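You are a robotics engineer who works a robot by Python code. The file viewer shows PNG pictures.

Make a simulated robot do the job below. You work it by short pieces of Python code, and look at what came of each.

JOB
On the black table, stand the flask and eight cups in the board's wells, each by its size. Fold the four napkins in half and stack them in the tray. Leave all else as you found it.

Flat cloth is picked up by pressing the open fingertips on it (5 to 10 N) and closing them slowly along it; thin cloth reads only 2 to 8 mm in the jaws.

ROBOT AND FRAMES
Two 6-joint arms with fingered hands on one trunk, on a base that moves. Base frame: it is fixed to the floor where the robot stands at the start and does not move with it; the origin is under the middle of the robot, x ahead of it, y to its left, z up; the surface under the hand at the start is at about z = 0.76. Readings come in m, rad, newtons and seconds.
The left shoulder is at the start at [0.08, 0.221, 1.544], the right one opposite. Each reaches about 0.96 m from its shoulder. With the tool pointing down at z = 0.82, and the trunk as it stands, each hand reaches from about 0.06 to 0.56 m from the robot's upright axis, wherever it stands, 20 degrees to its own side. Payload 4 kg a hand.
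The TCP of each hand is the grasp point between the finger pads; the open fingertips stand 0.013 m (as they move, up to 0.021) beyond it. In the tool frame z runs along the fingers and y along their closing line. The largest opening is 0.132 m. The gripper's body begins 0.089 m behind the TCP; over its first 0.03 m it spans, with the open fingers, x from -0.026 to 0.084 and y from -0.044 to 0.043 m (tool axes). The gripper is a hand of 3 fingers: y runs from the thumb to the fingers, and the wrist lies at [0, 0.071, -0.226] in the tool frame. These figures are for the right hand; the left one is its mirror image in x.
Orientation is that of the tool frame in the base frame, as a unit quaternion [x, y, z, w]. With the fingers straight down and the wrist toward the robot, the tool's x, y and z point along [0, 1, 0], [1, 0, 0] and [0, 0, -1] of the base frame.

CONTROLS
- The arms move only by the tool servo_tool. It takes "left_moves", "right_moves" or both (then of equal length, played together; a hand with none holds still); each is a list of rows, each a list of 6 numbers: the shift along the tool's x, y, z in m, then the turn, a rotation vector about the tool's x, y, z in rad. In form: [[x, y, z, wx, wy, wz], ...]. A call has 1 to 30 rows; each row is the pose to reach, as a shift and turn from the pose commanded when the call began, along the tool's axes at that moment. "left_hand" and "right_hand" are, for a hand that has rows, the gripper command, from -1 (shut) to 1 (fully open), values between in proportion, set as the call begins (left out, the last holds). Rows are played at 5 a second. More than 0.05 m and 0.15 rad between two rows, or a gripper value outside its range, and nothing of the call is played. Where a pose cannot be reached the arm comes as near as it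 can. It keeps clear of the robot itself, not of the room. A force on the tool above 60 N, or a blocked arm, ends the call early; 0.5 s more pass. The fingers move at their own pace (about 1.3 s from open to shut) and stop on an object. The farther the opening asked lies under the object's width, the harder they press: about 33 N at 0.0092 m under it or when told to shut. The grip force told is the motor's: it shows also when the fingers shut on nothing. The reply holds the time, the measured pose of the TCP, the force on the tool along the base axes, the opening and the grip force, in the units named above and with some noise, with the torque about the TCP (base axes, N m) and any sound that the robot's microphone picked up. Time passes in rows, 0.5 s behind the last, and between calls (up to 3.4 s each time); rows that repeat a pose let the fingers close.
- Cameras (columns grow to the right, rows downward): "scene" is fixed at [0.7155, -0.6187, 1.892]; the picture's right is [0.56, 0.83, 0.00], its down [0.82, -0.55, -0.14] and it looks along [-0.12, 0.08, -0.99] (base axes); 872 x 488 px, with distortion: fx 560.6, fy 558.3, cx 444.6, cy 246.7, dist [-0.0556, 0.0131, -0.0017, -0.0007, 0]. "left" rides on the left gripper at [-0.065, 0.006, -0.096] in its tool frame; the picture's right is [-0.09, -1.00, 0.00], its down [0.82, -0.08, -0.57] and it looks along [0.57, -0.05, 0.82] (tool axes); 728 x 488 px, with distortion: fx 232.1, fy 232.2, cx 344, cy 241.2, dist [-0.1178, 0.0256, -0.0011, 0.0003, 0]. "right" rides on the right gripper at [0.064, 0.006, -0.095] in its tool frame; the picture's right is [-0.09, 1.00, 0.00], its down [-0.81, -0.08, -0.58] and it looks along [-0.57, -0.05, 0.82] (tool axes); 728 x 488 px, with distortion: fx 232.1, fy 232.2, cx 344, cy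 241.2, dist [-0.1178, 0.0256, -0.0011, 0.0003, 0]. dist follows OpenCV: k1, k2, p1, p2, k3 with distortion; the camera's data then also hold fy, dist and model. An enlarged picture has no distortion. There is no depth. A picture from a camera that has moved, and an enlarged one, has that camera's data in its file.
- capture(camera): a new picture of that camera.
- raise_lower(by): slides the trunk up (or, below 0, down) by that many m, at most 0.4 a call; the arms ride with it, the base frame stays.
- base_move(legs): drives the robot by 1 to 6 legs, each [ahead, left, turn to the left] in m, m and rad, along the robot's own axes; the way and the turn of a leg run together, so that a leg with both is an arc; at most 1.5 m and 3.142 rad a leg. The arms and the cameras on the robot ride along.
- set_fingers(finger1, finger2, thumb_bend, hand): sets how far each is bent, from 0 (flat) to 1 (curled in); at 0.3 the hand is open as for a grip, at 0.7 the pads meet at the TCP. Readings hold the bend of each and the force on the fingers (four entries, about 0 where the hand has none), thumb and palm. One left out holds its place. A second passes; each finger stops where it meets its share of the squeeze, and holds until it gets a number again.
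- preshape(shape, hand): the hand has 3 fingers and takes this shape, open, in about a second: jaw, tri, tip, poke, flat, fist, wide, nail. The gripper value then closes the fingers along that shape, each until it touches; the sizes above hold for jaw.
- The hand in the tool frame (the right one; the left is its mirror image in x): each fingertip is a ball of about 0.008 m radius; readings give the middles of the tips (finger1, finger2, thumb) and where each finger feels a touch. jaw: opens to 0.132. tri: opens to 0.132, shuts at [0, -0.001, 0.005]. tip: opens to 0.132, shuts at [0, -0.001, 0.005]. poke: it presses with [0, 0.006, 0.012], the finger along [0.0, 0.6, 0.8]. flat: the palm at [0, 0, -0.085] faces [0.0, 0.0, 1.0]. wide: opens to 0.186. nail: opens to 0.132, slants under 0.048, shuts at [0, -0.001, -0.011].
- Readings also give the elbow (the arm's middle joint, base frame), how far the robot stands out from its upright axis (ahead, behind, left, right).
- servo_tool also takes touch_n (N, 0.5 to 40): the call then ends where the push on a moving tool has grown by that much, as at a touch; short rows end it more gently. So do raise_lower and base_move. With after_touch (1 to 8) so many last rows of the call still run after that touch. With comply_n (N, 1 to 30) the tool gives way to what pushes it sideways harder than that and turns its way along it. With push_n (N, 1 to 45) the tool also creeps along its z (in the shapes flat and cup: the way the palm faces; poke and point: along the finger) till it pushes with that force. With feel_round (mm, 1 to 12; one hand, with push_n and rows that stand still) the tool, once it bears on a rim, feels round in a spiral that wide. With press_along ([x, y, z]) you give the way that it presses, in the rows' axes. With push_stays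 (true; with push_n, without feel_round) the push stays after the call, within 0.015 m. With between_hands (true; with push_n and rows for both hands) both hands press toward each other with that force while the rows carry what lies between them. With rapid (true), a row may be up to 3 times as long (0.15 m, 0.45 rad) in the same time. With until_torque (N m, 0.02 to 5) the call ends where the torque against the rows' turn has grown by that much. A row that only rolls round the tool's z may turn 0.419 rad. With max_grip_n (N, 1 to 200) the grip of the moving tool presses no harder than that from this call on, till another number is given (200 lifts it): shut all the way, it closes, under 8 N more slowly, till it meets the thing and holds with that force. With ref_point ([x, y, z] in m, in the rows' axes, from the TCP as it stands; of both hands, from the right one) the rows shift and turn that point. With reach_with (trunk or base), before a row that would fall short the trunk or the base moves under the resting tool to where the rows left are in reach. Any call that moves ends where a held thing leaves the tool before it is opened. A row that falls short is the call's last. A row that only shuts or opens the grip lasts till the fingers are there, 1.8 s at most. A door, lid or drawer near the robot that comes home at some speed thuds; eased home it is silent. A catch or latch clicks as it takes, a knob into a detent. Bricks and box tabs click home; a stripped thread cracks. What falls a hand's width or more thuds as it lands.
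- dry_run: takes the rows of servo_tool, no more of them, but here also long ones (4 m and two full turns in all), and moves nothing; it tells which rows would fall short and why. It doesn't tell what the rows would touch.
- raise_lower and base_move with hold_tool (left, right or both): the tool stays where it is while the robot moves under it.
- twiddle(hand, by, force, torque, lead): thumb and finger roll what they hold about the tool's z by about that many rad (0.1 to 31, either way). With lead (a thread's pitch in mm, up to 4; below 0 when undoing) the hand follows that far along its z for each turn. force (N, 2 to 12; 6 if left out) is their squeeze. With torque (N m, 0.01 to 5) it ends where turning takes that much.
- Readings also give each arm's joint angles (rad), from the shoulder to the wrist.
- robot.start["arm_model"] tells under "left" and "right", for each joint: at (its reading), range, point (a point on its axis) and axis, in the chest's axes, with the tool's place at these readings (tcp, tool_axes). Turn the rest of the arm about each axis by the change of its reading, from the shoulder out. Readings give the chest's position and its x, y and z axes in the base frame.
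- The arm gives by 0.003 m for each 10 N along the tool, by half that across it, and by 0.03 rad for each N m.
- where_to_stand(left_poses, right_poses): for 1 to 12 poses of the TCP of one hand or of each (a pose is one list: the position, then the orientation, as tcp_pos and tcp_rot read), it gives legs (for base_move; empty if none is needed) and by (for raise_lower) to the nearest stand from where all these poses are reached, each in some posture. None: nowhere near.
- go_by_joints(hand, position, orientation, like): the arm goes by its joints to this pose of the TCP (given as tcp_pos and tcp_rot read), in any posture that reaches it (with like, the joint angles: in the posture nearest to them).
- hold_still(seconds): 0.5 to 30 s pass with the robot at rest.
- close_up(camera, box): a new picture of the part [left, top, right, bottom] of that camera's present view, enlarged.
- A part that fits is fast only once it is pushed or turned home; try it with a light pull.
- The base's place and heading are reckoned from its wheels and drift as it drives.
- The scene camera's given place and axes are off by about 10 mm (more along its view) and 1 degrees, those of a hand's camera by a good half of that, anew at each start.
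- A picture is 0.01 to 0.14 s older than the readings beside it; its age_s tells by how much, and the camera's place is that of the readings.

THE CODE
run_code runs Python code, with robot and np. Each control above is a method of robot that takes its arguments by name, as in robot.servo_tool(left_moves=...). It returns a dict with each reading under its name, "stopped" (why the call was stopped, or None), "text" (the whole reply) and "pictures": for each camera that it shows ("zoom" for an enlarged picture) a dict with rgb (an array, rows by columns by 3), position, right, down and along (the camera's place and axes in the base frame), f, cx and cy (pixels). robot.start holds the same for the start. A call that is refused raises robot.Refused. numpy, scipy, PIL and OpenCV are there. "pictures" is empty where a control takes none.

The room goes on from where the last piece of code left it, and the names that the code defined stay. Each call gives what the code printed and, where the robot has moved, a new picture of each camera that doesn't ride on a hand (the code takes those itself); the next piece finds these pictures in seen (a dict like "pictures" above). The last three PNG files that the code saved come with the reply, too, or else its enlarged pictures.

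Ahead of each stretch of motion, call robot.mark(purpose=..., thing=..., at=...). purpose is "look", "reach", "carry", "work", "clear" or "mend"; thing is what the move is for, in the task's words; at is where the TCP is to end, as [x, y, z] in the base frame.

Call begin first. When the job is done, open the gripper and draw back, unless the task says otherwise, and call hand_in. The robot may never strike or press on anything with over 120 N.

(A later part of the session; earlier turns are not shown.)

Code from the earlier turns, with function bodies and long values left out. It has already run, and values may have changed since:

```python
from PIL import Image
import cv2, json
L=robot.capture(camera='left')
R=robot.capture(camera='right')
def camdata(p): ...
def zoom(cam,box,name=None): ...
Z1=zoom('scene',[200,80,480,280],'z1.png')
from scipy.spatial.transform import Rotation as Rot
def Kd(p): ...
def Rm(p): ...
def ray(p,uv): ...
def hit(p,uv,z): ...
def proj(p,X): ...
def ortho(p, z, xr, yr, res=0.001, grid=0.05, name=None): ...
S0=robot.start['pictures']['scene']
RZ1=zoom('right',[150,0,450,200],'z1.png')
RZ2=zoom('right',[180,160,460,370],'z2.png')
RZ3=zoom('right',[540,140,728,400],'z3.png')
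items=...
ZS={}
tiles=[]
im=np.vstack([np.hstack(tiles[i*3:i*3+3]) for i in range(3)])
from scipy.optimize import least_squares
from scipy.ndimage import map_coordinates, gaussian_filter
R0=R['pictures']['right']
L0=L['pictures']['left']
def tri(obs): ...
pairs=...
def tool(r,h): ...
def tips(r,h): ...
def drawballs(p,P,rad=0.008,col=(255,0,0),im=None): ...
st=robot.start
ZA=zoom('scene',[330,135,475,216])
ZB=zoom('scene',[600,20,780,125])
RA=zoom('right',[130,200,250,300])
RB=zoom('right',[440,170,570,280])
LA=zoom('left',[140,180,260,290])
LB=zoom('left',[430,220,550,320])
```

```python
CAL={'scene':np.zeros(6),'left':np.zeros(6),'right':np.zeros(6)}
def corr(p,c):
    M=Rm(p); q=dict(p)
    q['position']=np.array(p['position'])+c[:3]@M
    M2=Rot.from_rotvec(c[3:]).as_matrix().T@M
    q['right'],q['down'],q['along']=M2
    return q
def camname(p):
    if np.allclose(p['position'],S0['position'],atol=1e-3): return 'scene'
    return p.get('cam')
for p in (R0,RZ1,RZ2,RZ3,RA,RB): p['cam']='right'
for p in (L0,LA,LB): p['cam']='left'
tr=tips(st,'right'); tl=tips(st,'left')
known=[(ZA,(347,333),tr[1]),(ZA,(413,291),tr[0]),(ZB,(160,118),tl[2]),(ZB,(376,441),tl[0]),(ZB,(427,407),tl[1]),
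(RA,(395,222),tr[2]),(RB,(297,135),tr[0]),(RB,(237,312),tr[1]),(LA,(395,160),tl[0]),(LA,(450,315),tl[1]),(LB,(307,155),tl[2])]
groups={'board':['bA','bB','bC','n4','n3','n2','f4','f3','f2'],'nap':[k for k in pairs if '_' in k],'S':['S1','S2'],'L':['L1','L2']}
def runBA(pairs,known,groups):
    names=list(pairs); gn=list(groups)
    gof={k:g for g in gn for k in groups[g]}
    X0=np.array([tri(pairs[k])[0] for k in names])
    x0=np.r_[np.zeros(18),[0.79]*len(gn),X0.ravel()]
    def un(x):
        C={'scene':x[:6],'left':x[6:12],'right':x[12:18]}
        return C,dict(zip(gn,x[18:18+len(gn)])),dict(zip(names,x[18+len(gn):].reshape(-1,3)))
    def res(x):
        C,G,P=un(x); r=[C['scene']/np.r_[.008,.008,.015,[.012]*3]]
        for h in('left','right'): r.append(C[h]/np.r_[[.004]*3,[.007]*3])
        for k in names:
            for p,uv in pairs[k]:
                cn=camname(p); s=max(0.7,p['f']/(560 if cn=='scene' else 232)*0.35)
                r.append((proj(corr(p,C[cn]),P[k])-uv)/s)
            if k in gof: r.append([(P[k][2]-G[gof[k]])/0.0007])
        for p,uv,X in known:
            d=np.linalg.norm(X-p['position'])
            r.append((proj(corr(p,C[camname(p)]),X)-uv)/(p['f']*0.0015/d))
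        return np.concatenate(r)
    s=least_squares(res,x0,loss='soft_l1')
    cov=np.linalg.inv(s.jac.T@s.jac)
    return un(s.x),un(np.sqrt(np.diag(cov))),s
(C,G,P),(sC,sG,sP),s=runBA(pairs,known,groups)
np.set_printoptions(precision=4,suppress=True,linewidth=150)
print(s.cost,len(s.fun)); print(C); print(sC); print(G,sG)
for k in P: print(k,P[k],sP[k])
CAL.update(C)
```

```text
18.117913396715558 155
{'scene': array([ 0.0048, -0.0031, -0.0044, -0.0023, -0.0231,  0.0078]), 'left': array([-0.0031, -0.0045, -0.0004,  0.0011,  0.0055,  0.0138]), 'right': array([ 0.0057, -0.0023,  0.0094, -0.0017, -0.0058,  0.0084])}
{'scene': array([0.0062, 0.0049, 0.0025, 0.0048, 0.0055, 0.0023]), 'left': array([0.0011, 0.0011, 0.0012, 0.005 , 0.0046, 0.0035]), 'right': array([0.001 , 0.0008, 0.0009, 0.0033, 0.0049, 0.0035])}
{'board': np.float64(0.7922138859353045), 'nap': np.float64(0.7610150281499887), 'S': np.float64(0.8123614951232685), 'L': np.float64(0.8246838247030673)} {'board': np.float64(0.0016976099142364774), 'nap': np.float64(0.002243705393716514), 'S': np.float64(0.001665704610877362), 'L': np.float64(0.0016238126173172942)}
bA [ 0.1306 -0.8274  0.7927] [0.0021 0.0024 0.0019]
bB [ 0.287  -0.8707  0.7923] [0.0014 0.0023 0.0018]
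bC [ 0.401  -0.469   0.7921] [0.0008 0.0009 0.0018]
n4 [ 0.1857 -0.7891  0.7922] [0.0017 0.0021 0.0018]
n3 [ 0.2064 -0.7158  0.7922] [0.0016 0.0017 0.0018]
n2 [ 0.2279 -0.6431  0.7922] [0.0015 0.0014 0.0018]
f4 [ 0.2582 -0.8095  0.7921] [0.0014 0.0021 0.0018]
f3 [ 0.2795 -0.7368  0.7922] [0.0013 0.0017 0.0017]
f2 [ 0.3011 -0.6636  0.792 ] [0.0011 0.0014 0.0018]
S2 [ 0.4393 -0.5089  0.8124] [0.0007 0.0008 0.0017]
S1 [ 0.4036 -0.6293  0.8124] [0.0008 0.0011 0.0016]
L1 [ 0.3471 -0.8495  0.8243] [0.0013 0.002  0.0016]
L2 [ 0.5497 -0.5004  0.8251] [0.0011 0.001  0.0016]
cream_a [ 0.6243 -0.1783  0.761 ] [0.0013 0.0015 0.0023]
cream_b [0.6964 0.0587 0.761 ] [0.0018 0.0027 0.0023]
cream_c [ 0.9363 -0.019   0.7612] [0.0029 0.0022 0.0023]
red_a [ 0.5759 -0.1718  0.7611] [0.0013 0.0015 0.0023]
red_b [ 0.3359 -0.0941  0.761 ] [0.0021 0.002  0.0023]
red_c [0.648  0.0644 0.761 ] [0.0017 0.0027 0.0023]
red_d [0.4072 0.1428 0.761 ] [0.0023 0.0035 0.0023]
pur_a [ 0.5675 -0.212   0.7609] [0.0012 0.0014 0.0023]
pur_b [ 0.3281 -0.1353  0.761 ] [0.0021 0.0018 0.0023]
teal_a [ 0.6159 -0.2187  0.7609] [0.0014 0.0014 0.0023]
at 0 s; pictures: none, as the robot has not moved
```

```python
def cc(p): return corr(p,CAL[camname(p)])
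def circ(c,r,n=72,t=None):
    t=np.linspace(0,2*np.pi,n,endpoint=False) if t is None else t
    return np.array(c)+r*np.c_[np.cos(t),np.sin(t),0*t]
def edgepts(p,c,r,w=0.003,pol=0,n=72,sig=1.0):
    g=gaussian_filter(p['rgb'].astype(float).mean(2),sig)
    t=np.linspace(0,2*np.pi,n,endpoint=False); rr=np.linspace(r-w,r+w,61); out=[]
    for a in t:
        X=np.array(c)+np.outer(rr,[np.cos(a),np.sin(a),0]); uv=proj(p,X)
        if (uv<1).any() or (uv[:,0]>g.shape[1]-2).any() or (uv[:,1]>g.shape[0]-2).any(): continue
        v=map_coordinates(g,[uv[:,1],uv[:,0]],order=1); d=np.gradient(gaussian_filter(v,1.5))
        d=np.abs(d) if pol==0 else d*pol
        i=np.argmax(d[2:-2])+2
        out.append(uv[i])
    return np.array(out)
def fitcirc(p,c,r,w=0.003,pol=0,it=3,ret=False):
    c=np.array(c,float)
    for k in range(it):
        uv=edgepts(p,c,r,w if k==0 else w*0.6,pol); X=hit(p,uv,c[2])
        s=least_squares(lambda x:(np.hypot(X[:,0]-x[0],X[:,1]-x[1])-x[2])/0.0003,[c[0],c[1],r],loss='cauchy')
        c[:2]=s.x[:2]; r=s.x[2]
    inl=np.abs(s.fun)<2
    return (c,r,inl.mean(),uv[inl]) if ret else (c,r,inl.mean())
def draw(p,curves,im=None,col=(255,0,0)):
    im=np.ascontiguousarray(p['rgb'].copy()) if im is None else im
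    for X in curves:
        uv=proj(p,X)
        if np.abs(uv).max()<5000: cv2.polylines(im,[np.round(uv*16).astype(np.int32)],True,col,1,cv2.LINE_AA,4)
    return im
rimpx={'L1':(182,187),'S1':(198,190),'S2':(198,190),'L2':(201,192),'L3':(197,196),'S3':(195,195),'L4':(196,202),'S4':(193,198)}
HR={'L':0.8247,'S':0.8124}; CUP={}
for k,(u,v) in rimpx.items():
    p=cc(ZS[k]); c=hit(p,(u+236,v+43),HR[k[0]])
    c,r,q=fitcirc(p,c,0.024 if k[0]=='L' else 0.0175,0.002,-1); CUP[k]=c
    print(k,c,round(2*r,4),q)
WELL={}
for k in ['n4','n3','n2','f4','f3','f2']:
    r0=0.023 if k in('n3','f4','f2') else 0.017
    for p in (Z1,RZ2):
        c,r,q=fitcirc(cc(p),[*P[k][:2],0.7922],r0,0.003,1); print(k,c,round(2*r,4),q)
    WELL[k]=c
for k,uv,r0 in (('n1',(196,424),0.023),('f1',(363,452),0.017),('big',(268,206),0.041)):
    p=cc(RZ1); c,r,q=fitcirc(p,hit(p,uv,0.7922),r0,0.003,1); print(k,c,round(2*r,4),q); WELL[k]=c
p=cc(RZ1)
im=draw(p,[circ(WELL['big'],0.041),circ(WELL['big']-[0,0,0.02],0.041),circ(WELL['n1'],0.023),circ(WELL['n1']-[0,0,0.02],0.023),circ(CUP['S2'],0.0175),circ([*CUP['S2'][:2],0.76],0.0145)])
p=cc(RZ2)
im2=draw(p,[circ(WELL['f2'],0.023),circ(WELL['f2']-[0,0,0.02],0.023),circ(CUP['S1'],0.0175),circ([*CUP['S1'][:2],0.76],0.0145),circ(CUP['L1'],0.024),circ([*CUP['L1'][:2],0.76],0.0205)])
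Image.fromarray(np.vstack([im,im2])).save('z1.png')
```

```text
L1 [ 0.3483 -0.8501  0.8247] 0.0468 0.8888888888888888
S1 [ 0.4037 -0.6298  0.8124] 0.0349 0.8055555555555556
S2 [ 0.4394 -0.5096  0.8124] 0.035 0.8333333333333334
L2 [ 0.5483 -0.5025  0.8247] 0.0476 0.7222222222222222
L3 [ 0.7789 -0.6447  0.8247] 0.0478 1.0
S3 [ 0.6514 -0.8215  0.8124] 0.0359 1.0
L4 [ 0.7183 -0.8779  0.8247] 0.0478 1.0
S4 [ 0.6579 -0.9437  0.8124] 0.0359 0.9583333333333334
n4 [ 0.185  -0.7893  0.7922] 0.0344 0.9861111111111112
n4 [ 0.1851 -0.7892  0.7922] 0.0344 0.9861111111111112
n3 [ 0.2062 -0.7164  0.7922] 0.0464 0.9722222222222222
n3 [ 0.2064 -0.7162  0.7922] 0.0463 1.0
n2 [ 0.2272 -0.6433  0.7922] 0.0344 1.0
n2 [ 0.2275 -0.6434  0.7922] 0.0345 1.0
f4 [ 0.2583 -0.8102  0.7922] 0.0464 1.0
f4 [ 0.2583 -0.8099  0.7922] 0.0464 0.9861111111111112
f3 [ 0.2794 -0.7372  0.7922] 0.0344 1.0
f3 [ 0.2795 -0.7372  0.7922] 0.0344 1.0
f2 [ 0.3004 -0.6641  0.7922] 0.0463 0.9583333333333334
f2 [ 0.3006 -0.6644  0.7922] 0.0464 1.0
n1 [ 0.2488 -0.5704  0.7922] 0.0465 0.9722222222222222
f1 [ 0.3219 -0.5914  0.7922] 0.0344 0.9272727272727272
big [ 0.3099 -0.4949  0.7922] 0.0811 0.3611111111111111
at 0 s; pictures: z1.png
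```

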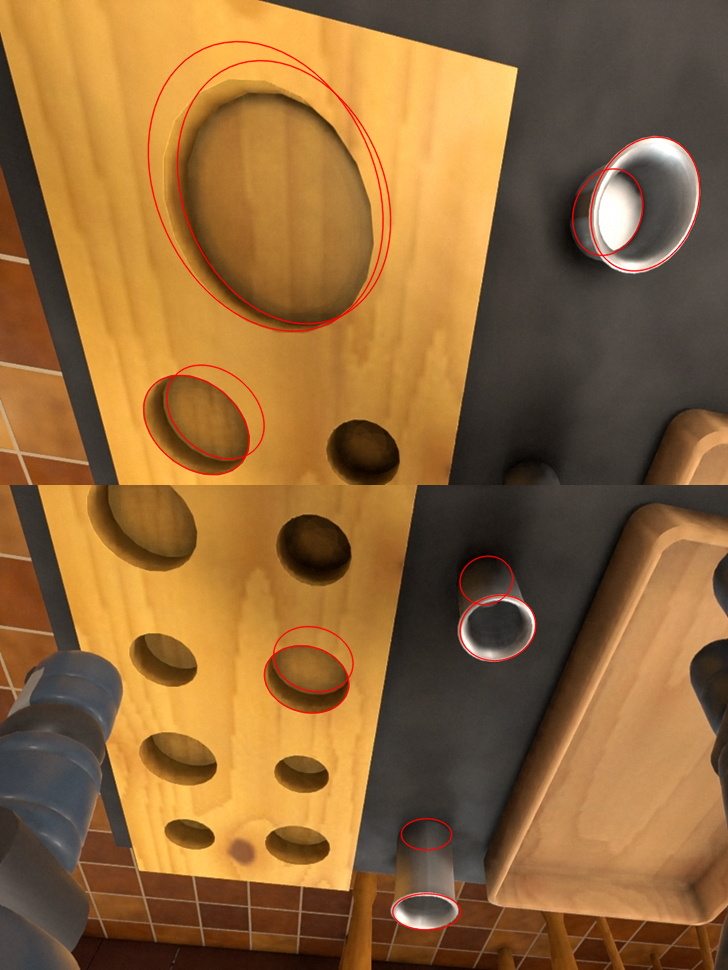

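```python
p=cc(RZ1)
uv=np.array([(165,160),(180,112),(200,92),(228,80),(262,81),(296,94),(335,128),(360,172),(372,215),(368,270),(345,312),(305,331),(270,330),(225,308),(188,262),(168,210)])
X=hit(p,uv,0.7922); s=least_squares(lambda x:np.hypot(X[:,0]-x[0],X[:,1]-x[1])-x[2],[.31,-.5,.04]); print(s.x,s.fun)
c,r,q=fitcirc(p,[*s.x[:2],0.7922],s.x[2],0.0012,0); print(c,2*r,q); WELL['big']=c
tiles=[]
for k in ('L1','S1','S2','L2','S3','L4'):
    p=cc(ZS[k]); rb=0.021 if k[0]=='L' else 0.015
    im=draw(p,[circ([*CUP[k][:2],0.76],rb)]); tiles.append(cv2.resize(im[113:373,316:576],(480,480),interpolation=cv2.INTER_CUBIC))
Image.fromarray(np.vstack([np.hstack(tiles[:3]),np.hstack(tiles[3:])])).save('z1.png')
RZ4=zoom('right',[325,300,365,370]); RZ4['cam']='right'
RZ5=zoom('right',[490,0,650,110]); RZ5['cam']='right'
RZ6=zoom('right',[560,225,728,390]); RZ6['cam']='right'
a=draw(cc(RZ4),[circ([*CUP['L1'][:2],0.76],0.021),circ(CUP['L1'],0.0237)])
b=draw(cc(RZ5),[circ([*CUP['L2'][:2],0.76],0.021),circ(CUP['L2'],0.0237)])
Image.fromarray(np.vstack([np.hstack([a,b]),np.hstack([RZ6['rgb'],RZ6['rgb']*0])])).save('z2.png')
```

```text
[ 0.3091 -0.4994  0.0373] [-0.0002  0.0002  0.     -0.     -0.0002  0.0001  0.0002 -0.      0.0001 -0.0002  0.     -0.0004  0.0001  0.0007 -0.0001 -0.0003]
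[ 0.309  -0.4994  0.7922] 0.07427945931267398 0.9722222222222222
at 0 s; pictures: z1.png, z2.png
```

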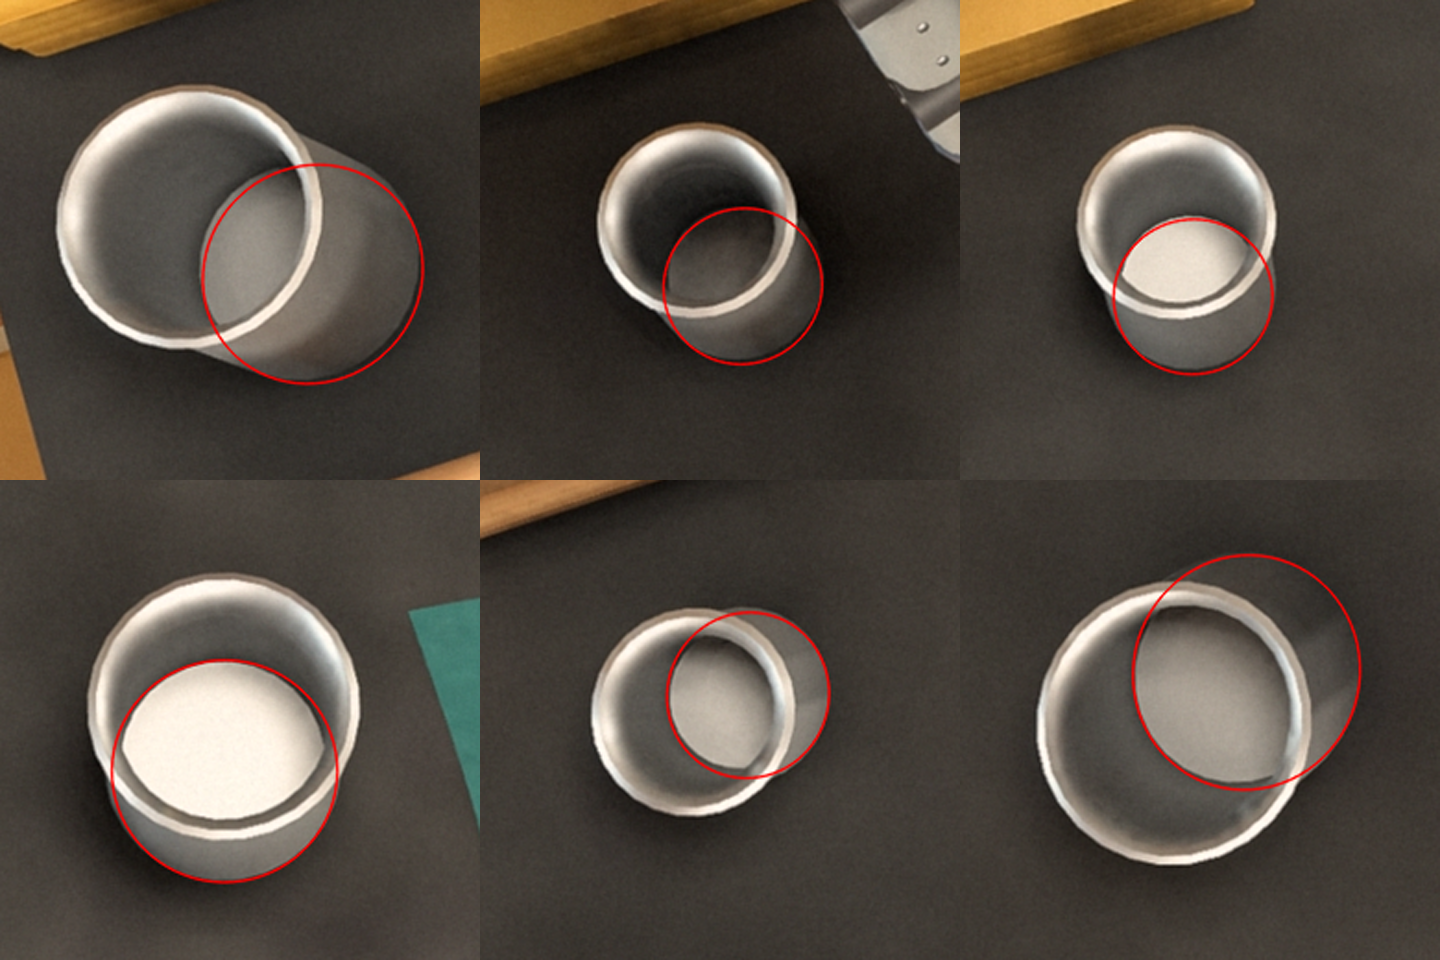

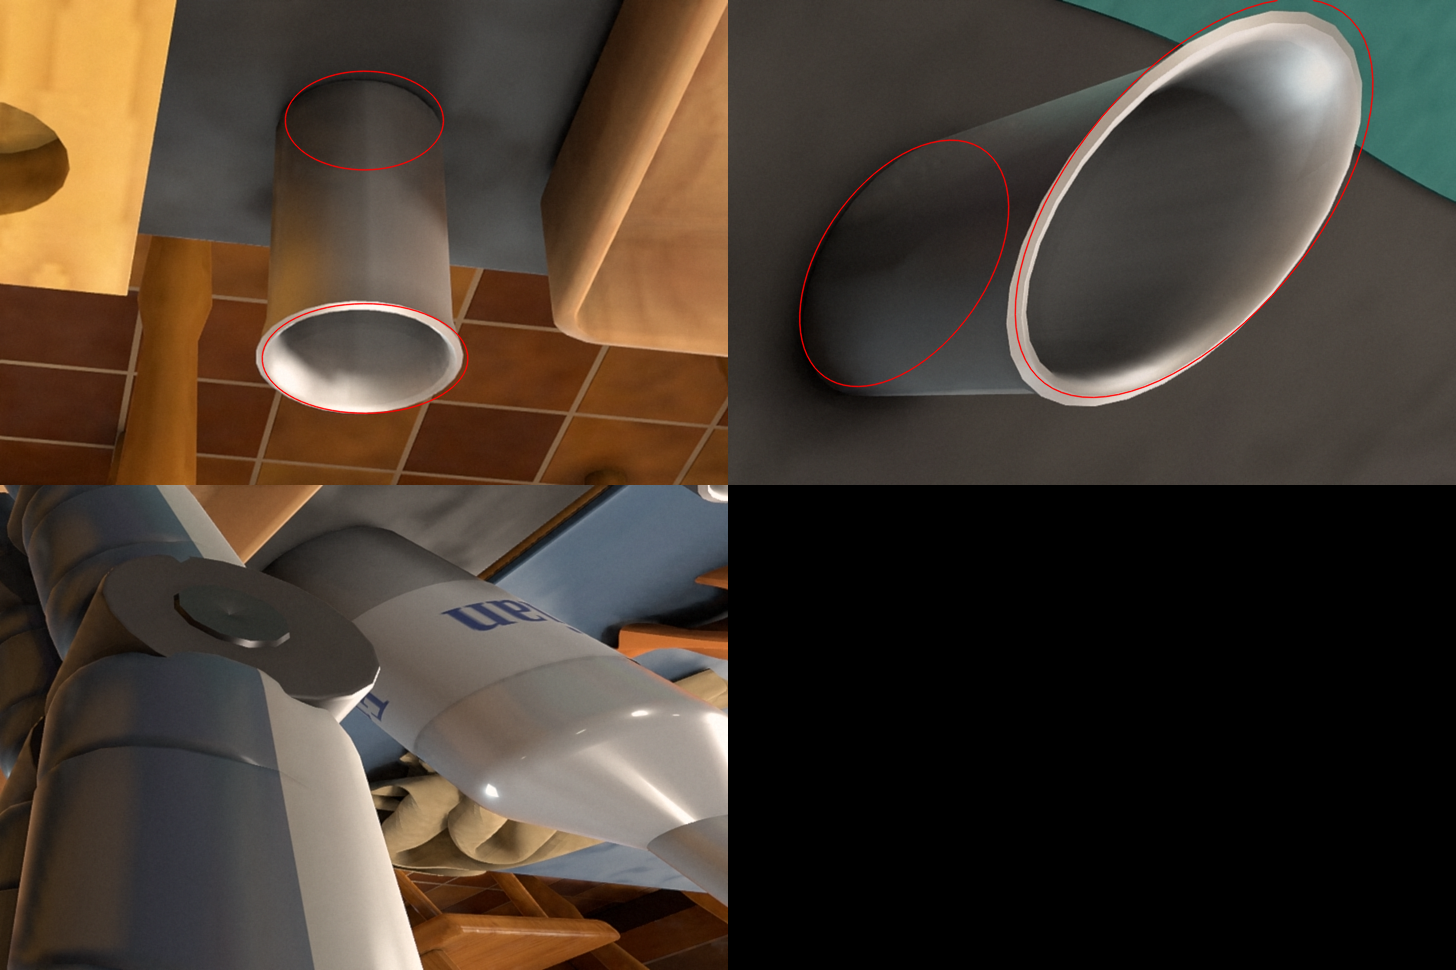

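```python
p=cc(ZS['F'])
o=np.array([236-800,43-400])
for z in (0.88,0.89,0.90,0.91,0.92,0.93):
    c=hit(p,np.array([996,604])+o,z); c,r,q=fitcirc(p,c,0.035,0.003,-1); print(z,c,2*r,q)
for z in (0.94,0.96,0.98,1.0):
    c=hit(p,np.array([971,626])+o,z); c,r,q=fitcirc(p,c,0.0103,0.001,0); print(z,c,2*r,q)
Fc=np.array([0.7355,-0.7595])
def flask(Fc,zs=0.90,zn=0.935,zt=0.975):
    return [circ([*Fc,0.76],0.035),circ([*Fc,zs],0.035),circ([*Fc,zn],0.014),circ([*Fc,zt],0.0103)]
a=draw(p,flask(Fc)); b=draw(cc(RZ6),flask(Fc)); 
Image.fromarray(np.hstack([a[:485],b])).save('z1.png')
```

```text
0.88 [ 0.7353 -0.7516  0.88  ] 0.07086349662231538 1.0
0.89 [ 0.7351 -0.7502  0.89  ] 0.07016608774131917 1.0
0.9 [ 0.7349 -0.7489  0.9   ] 0.0694691854697223 1.0
0.91 [ 0.7347 -0.7475  0.91  ] 0.06877673939576372 1.0
0.92 [ 0.7346 -0.7461  0.92  ] 0.0680790298490263 1.0
0.93 [ 0.7344 -0.7448  0.93  ] 0.06738073959149019 1.0
0.94 [ 0.7359 -0.7523  0.94  ] 0.01967847283343902 1.0
0.96 [ 0.7355 -0.7494  0.96  ] 0.019266195299749277 1.0
0.98 [ 0.7351 -0.7465  0.98  ] 0.018858400642818535 1.0
1.0 [ 0.7347 -0.7436  1.    ] 0.018508258206623482 0.9444444444444444
at 0 s; pictures: z1.png
```

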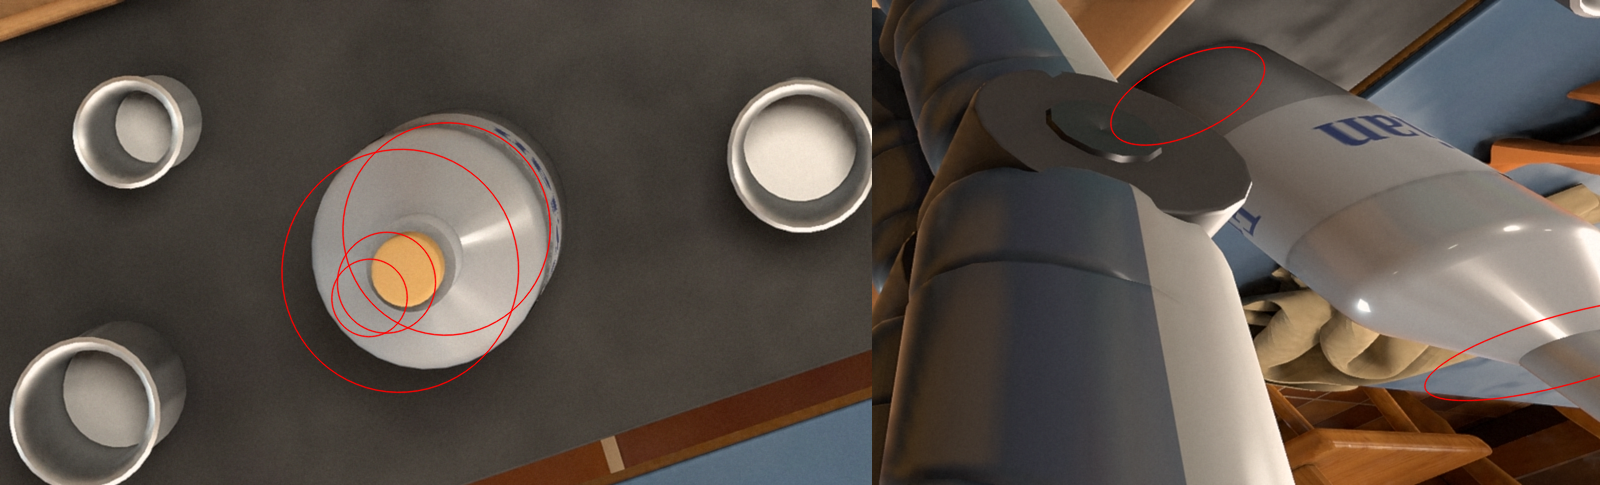

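```python
Fc=np.array([0.7355,-0.7535])
def flask(Fc,zs=0.867,zn=0.895,zt=0.935):
    return [circ([*Fc,0.76],0.035),circ([*Fc,zs],0.035),circ([*Fc,zn],0.014),circ([*Fc,zt],0.0103)]
a=draw(cc(ZS['F']),flask(Fc)); b=draw(cc(RZ6),flask(Fc)); 
Image.fromarray(np.hstack([a[:485],b])).save('z1.png')

AM=st['arm_model']
JI=[0,1,3,4,5,6]
def fk(h,q,full=False):
    m=AM[h]; Rr=np.eye(3); t=np.zeros(3); pts=[];axs=[]
    for i in JI:
        a=np.array(m['axis'][i]); a=a/np.linalg.norm(a); p=np.array(m['point'][i])
        pts.append(Rr@p+t); axs.append(Rr@a)
        Ri=Rot.from_rotvec(a*(q[i]-m['at'][i])).as_matrix(); ti=p-Ri@p
        t=Rr@ti+t; Rr=Rr@Ri
    T=np.array(m['tool_axes']).T
    if full: return Rr@np.array(m['tcp'])+t,Rr@T,np.array(pts),np.array(axs)
    return Rr@np.array(m['tcp'])+t,Rr@T
for h in ('left','right'):
    p_,M_=fk(h,st[h+'_joint angles']); Cx=np.array(st['chest axes']).T
    print(Cx@p_+st['chest position'],(Cx@M_))
    print(fk(h,np.zeros(7),True))
```

```text
[ 0.5568 -0.0923  0.9982] [[ 0.0002  1.      0.0013]
 [ 1.     -0.0002  0.0008]
 [ 0.0008  0.0013 -1.    ]]
(array([ 0.1692,  0.2218, -0.9351]), array([[-0.    ,  0.7642,  0.645 ],
       [ 1.    ,  0.0012, -0.0014],
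       [-0.0019,  0.645 , -0.7642]]), array([[ 0.0755,  0.2237,  0.1036],
       [ 0.0757,  0.2235,  0.    ],
       [ 0.1146,  0.2229, -0.375 ],
       [ 0.077 ,  0.2226, -0.4845],
       [ 0.0776,  0.2222, -0.717 ],
       [ 0.0779,  0.2221, -0.7871]]), array([[-0.0028,  0.0018,  1.    ],
       [-0.    , -1.    ,  0.0018],
       [-0.    , -1.    ,  0.0018],
       [-0.0027,  0.0018,  1.    ],
       [-0.0001, -1.    ,  0.0019],
       [-0.0028,  0.0018,  1.    ]]))
[ 0.368  -0.5682  0.9245] [[ 0.0005  1.      0.0011]
 [ 1.     -0.0006  0.0003]
 [ 0.0003  0.0011 -1.    ]]
(array([ 0.1691, -0.2198, -0.9343]), array([[ 0.0001,  0.7643,  0.6449],
       [ 1.    ,  0.0011, -0.0015],
       [-0.0019,  0.6449, -0.7643]]), array([[ 0.0755, -0.2179,  0.1043],
       [ 0.0757, -0.2182,  0.0007],
       [ 0.1148, -0.2188, -0.3742],
       [ 0.0772, -0.219 , -0.4837],
       [ 0.0778, -0.2194, -0.7163],
       [ 0.0779, -0.2196, -0.7863]]), array([[ 0.0028, -0.0018, -1.    ],
       [ 0.0001, -1.    ,  0.0019],
       [ 0.0001, -1.    ,  0.0019],
       [ 0.0027, -0.0019, -1.    ],
       [-0.    , -1.    ,  0.0019],
       [ 0.0027, -0.0018, -1.    ]]))
at 0 s; pictures: z1.png
```

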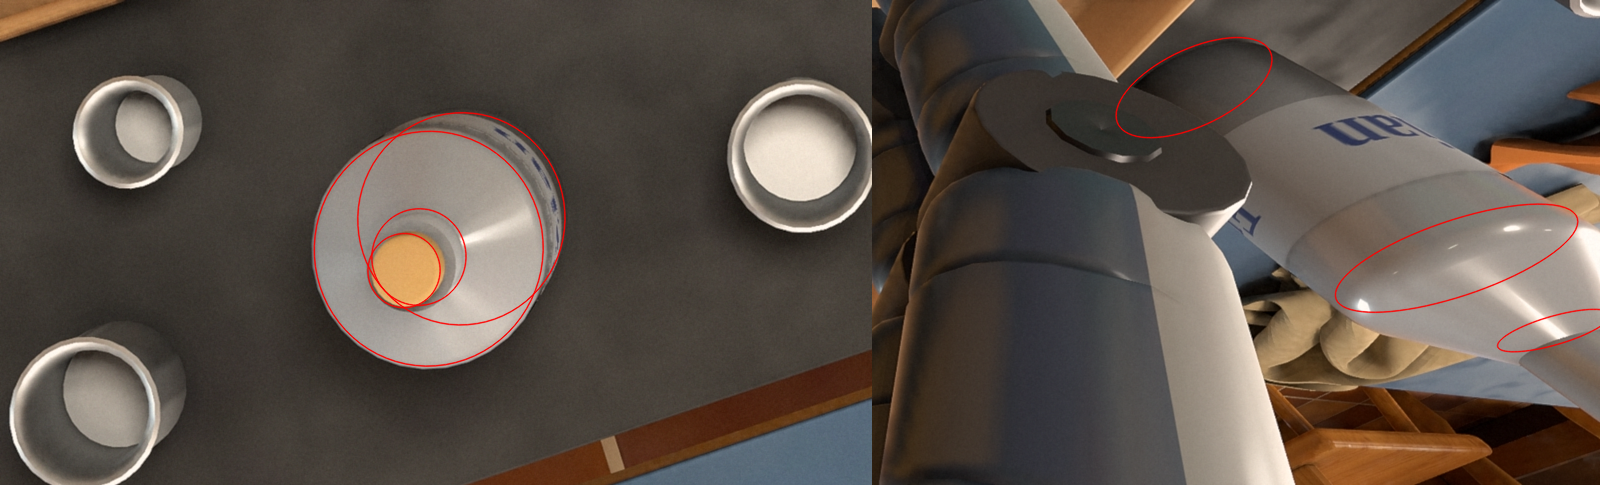

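```python
ZC=zoom('scene',[380,0,720,120],'z1.png')
LC=zoom('left',[400,60,728,400],'z2.png'); LC['cam']='left'
im=ortho(cc(S0),0.76,(0.0,1.15),(-1.1,0.35),res=0.00125,grid=0.1,name='o.png')
```

```text
at 0 s; pictures: z1.png, z2.png, o.png
```

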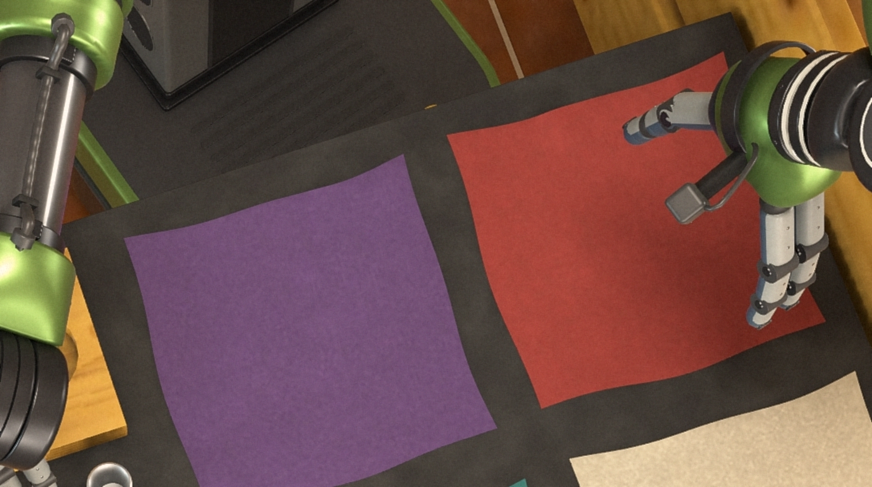

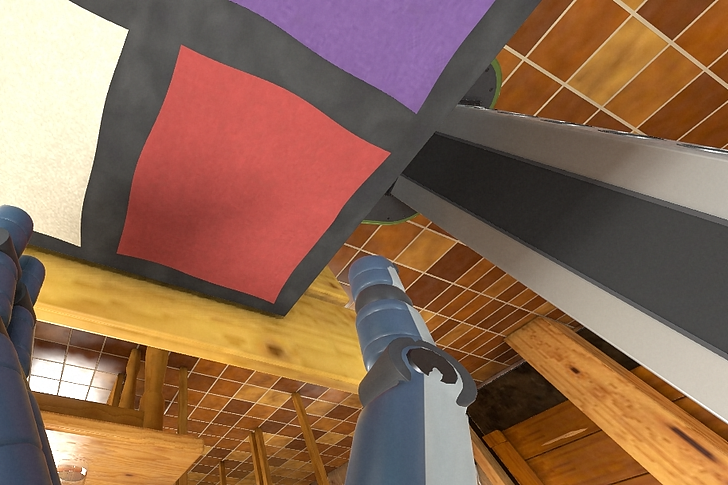

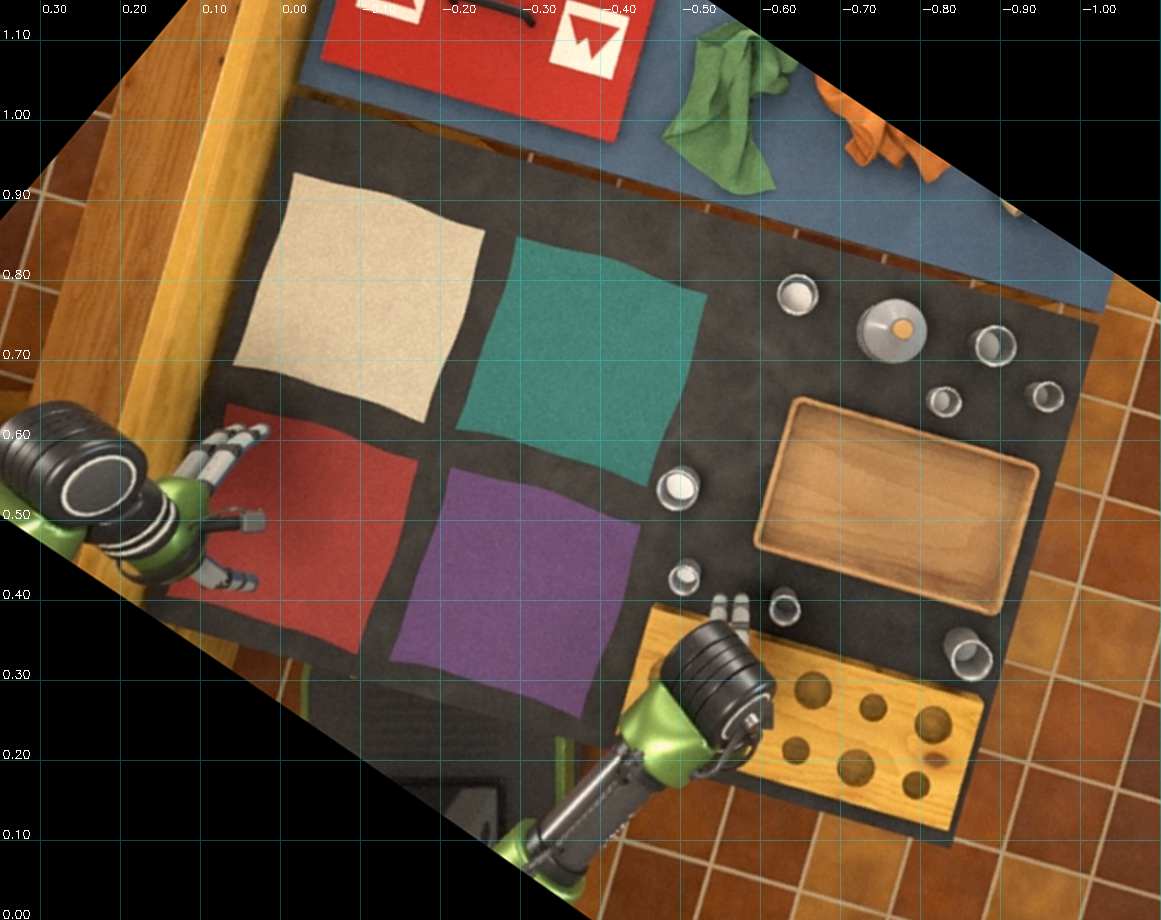

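```python
print('column foot',tri([(cc(ZC),(168,98)),(cc(LC),(437,131))]))
for z in (0.1,0.15,0.2,0.25,0.3):
    print(z,'base edges scene',hit(cc(ZC),[(78,135),(125,203),(440,0),(495,82)],z)[:,:2].round(3).tolist(),'left',hit(cc(LC),[(497,60),(500,90),(365,222),(410,218)],z)[:,:2].round(3).tolist())
# table corners
TC=hit(cc(S0),[(209,142),(294,453),(785,289)],0.76); TC4=hit(cc(ZC),(729,14),0.76)
print(TC,TC4,hit(cc(LC),(285,316),0.76))
d=TC4-TC[0]; print(np.degrees(np.arctan2(d[1],d[0]))-90, np.linalg.norm(d)); d=TC[1]-TC[0]; print(np.degrees(np.arctan2(d[1],d[0])),np.linalg.norm(d))
TH=np.radians(-15.7); O=TC[0][:2]; EU=np.array([np.cos(TH),np.sin(TH)]); EV=np.array([-np.sin(TH),np.cos(TH)])
def toT(X): X=np.array(X); return np.stack([(X[...,:2]-O)@EU,(X[...,:2]-O)@EV],-1)
def frT(u,v): return O+u*EU+v*EV
print('robot',toT([0,0]))
for z in (0.4,0.5,0.6,0.7,0.76,0.8):
    print(z,'beam outer edge L',toT(hit(cc(L0),[(0,232),(150,262),(300,300),(440,333)],z)).round(3).tolist(),'scene',toT(hit(cc(S0),[(705,60),(760,190),(820,320),(862,420)],z)).round(3).tolist())
LD=zoom('left',[200,170,520,380],'z1.png'); LD['cam']='left'
ZD=zoom('scene',[580,0,872,250],'z2.png')
```

```text
column foot (array([-0.0928, -0.0868,  0.2601]), [np.float64(0.0367), np.float64(0.0367)])
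0.1 base edges scene [[-0.173, -0.204], [-0.055, -0.206], [-0.053, 0.314], [0.087, 0.304]] left [[-0.317, -0.23], [-0.378, -0.16], [-0.162, 0.306], [-0.33, 0.275]]
0.15 base edges scene [[-0.148, -0.215], [-0.034, -0.217], [-0.032, 0.288], [0.105, 0.279]] left [[-0.272, -0.226], [-0.33, -0.16], [-0.125, 0.282], [-0.284, 0.253]]
0.2 base edges scene [[-0.124, -0.227], [-0.012, -0.229], [-0.011, 0.262], [0.122, 0.253]] left [[-0.227, -0.223], [-0.283, -0.16], [-0.088, 0.258], [-0.239, 0.231]]
0.25 base edges scene [[-0.099, -0.238], [0.009, -0.24], [0.011, 0.236], [0.14, 0.228]] left [[-0.183, -0.22], [-0.235, -0.161], [-0.051, 0.235], [-0.193, 0.209]]
0.3 base edges scene [[-0.074, -0.25], [0.03, -0.251], [0.032, 0.21], [0.157, 0.202]] left [[-0.138, -0.217], [-0.187, -0.161], [-0.014, 0.211], [-0.148, 0.187]]
[[ 0.0928 -0.8359  0.76  ]
 [ 0.7424 -1.0243  0.76  ]
 [ 1.0313 -0.0208  0.76  ]] [0.382  0.1686 0.76  ] [0.383  0.1711 0.76  ]
-16.065404533898246 1.0453104507264424
-16.179012195111724 0.6764151130112256
robot [-0.3155  0.7796]
0.4 beam outer edge L [[1.388, 1.653], [0.824, 1.605], [0.171, 1.594], [-0.598, 1.614]] scene [[0.052, 1.29], [0.454, 1.288], [0.836, 1.305], [1.116, 1.309]]
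0.5 beam outer edge L [[1.227, 1.526], [0.745, 1.485], [0.187, 1.476], [-0.471, 1.493]] scene [[0.085, 1.229], [0.46, 1.228], [0.816, 1.243], [1.077, 1.247]]
0.6 beam outer edge L [[1.067, 1.399], [0.666, 1.365], [0.202, 1.357], [-0.344, 1.371]] scene [[0.117, 1.169], [0.465, 1.167], [0.797, 1.181], [1.039, 1.186]]
0.7 beam outer edge L [[0.906, 1.272], [0.587, 1.245], [0.217, 1.239], [-0.217, 1.25]] scene [[0.15, 1.108], [0.471, 1.107], [0.777, 1.12], [1.0, 1.124]]
0.76 beam outer edge L [[0.81, 1.196], [0.54, 1.173], [0.227, 1.168], [-0.141, 1.177]] scene [[0.169, 1.072], [0.475, 1.07], [0.765, 1.083], [0.977, 1.087]]
0.8 beam outer edge L [[0.745, 1.145], [0.508, 1.125], [0.233, 1.12], [-0.091, 1.129]] scene [[0.182, 1.047], [0.477, 1.046], [0.757, 1.058], [0.962, 1.062]]
at 0 s; pictures: z1.png, z2.png
```

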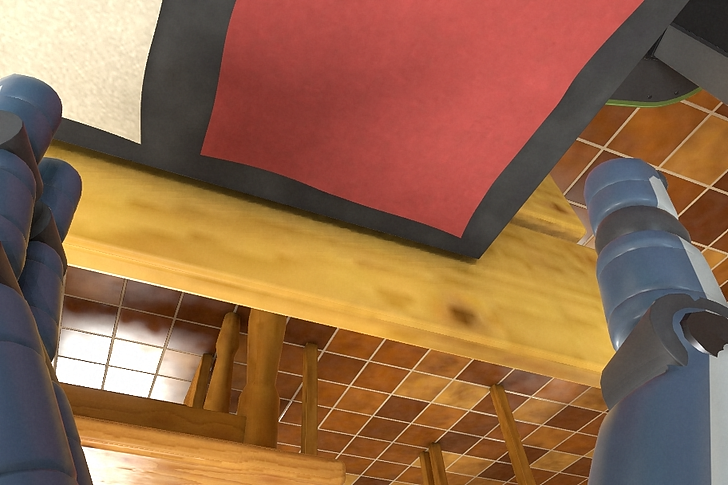

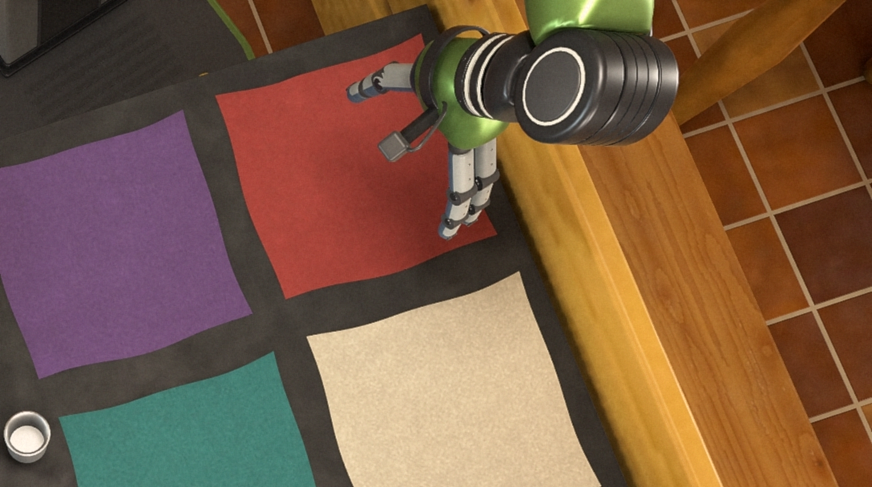

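```python
TH=np.radians(-16.13); EU=np.array([np.cos(TH),np.sin(TH)]); EV=np.array([-np.sin(TH),np.cos(TH)])
CUP['F']=np.array([0.7355,-0.753,0.935])
CT={k:toT(v) for k,v in CUP.items()}; WT={k:toT(v) for k,v in WELL.items()}
print(CT); print(WT)
LO=np.array([r[0] for r in AM['right']['range']]); HI=np.array([r[1] for r in AM['right']['range']])
def down(yaw,tilt=0.0):
    # yaw: heading of tool y ; tilt>0: fingers lean toward tool +y (forward)
    y=np.array([np.cos(yaw),np.sin(yaw),0]); z=np.array([0,0,-1.]); x=np.cross(y,z)
    M=np.c_[x,y,z]
    return M@Rot.from_rotvec([-tilt,0,0]).as_matrix()
def ik(h,p,M,q0,it=60):
    q=np.array(q0,float)
    for _ in range(it):
        pp,MM,pts,axs=fk(h,q,True)
        e=np.r_[p-pp,0.3*Rot.from_matrix(M@MM.T).as_rotvec()]
        if np.linalg.norm(e)<2e-5: break
        J=np.vstack([np.cross(axs,pp-pts).T,0.3*axs.T])
        dq=J.T@np.linalg.solve(J@J.T+1e-5*np.eye(6),e); dq*=min(1,0.3/np.abs(dq).max())
        q[JI]+=dq
    return q,np.linalg.norm(e)
WR=np.array([0,0.0712,-0.2255])
def aik(h,p,M):
    # analytic, chest frame, j6<0 branch
    s=1 if h=='left' else -1
    S=np.array([0.0757,0.2235 if h=='left' else -0.2182,0]); w=p+M@WR-S
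    ph=np.arctan2(w[1],w[0]); r=np.hypot(w[0],w[1]); d=np.hypot(r,w[2]); a,b=0.3771,0.3440
    if d>a+b-1e-4: return None
    line=np.arctan2(-w[2],r); al=np.arccos((a*a+d*d-b*b)/(2*a*d)); be=np.arccos((b*b+d*d-a*a)/(2*b*d))
    up=line+al; fo=line-be
    e=np.array([np.cos(ph),np.sin(ph),0]); Z=np.array([0,0,1.])
    elbow=S+a*(np.cos(up)*e-np.sin(up)*Z)
    q2=np.pi/2-up-0.1035; fa=fo+0.108; q4=np.pi/2-fa-q2
    f=np.cos(fa)*e-np.sin(fa)*Z; n=np.cross(Z,e); g=np.cross(f,n)   # g: up-ish normal
    a7=M@np.array([0,-0.645,0.7642]); q6=-np.arccos(np.clip(f@a7,-1,1))
    q5=np.arctan2(a7@n,-(a7@g))
    n6=np.cross(f,a7); n6/=np.linalg.norm(n6)
    q7=np.arctan2(np.cross(n6,M[:,0])@a7,n6@M[:,0])
    return np.array([s*ph,q2,0,q4,q5,q6,q7]),elbow,d
for h in('left','right'):
    p_,M_=fk(h,st[h+'_joint angles']); print(aik(h,p_,M_),st[h+'_joint angles'])
```

```text
{'L1': array([0.2495, 0.0574]), 'S1': array([0.2414, 0.2843]), 'S2': array([0.2423, 0.4097]), 'L2': array([0.345 , 0.4468]), 'L3': array([0.606 , 0.3743]), 'S3': array([0.5327, 0.169 ]), 'L4': array([0.6126, 0.1335]), 'S4': array([0.5728, 0.0534]), 'F': array([0.5944, 0.2582])}
{'n4': array([0.0757, 0.0705]), 'n3': array([0.0759, 0.1465]), 'n2': array([0.076 , 0.2223]), 'f4': array([0.1518, 0.0709]), 'f3': array([0.1519, 0.1467]), 'f2': array([0.152 , 0.2225]), 'n1': array([0.0761, 0.2984]), 'f1': array([0.1522, 0.2985]), 'big': array([0.1143, 0.3833])}
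(array([-0.5196,  0.8163,  0.    ,  0.3826, -0.3351, -1.8134, -0.4961]), array([ 0.3361,  0.0745, -0.2285]), np.float64(0.7076609028023005)) [-0.52, 0.813, 0.0, 0.604, 0.361, -2.019, 0.576]
(array([ 0.7685,  0.3361,  0.    ,  0.9797, -0.4801, -1.8263, -0.7676]), array([ 0.1911, -0.3298, -0.3412]), np.float64(0.6357221794225391)) [0.77, 0.335, 0.0, 1.194, -0.517, -2.014, -0.878]
at 0 s; pictures: none, as the robot has not moved
```

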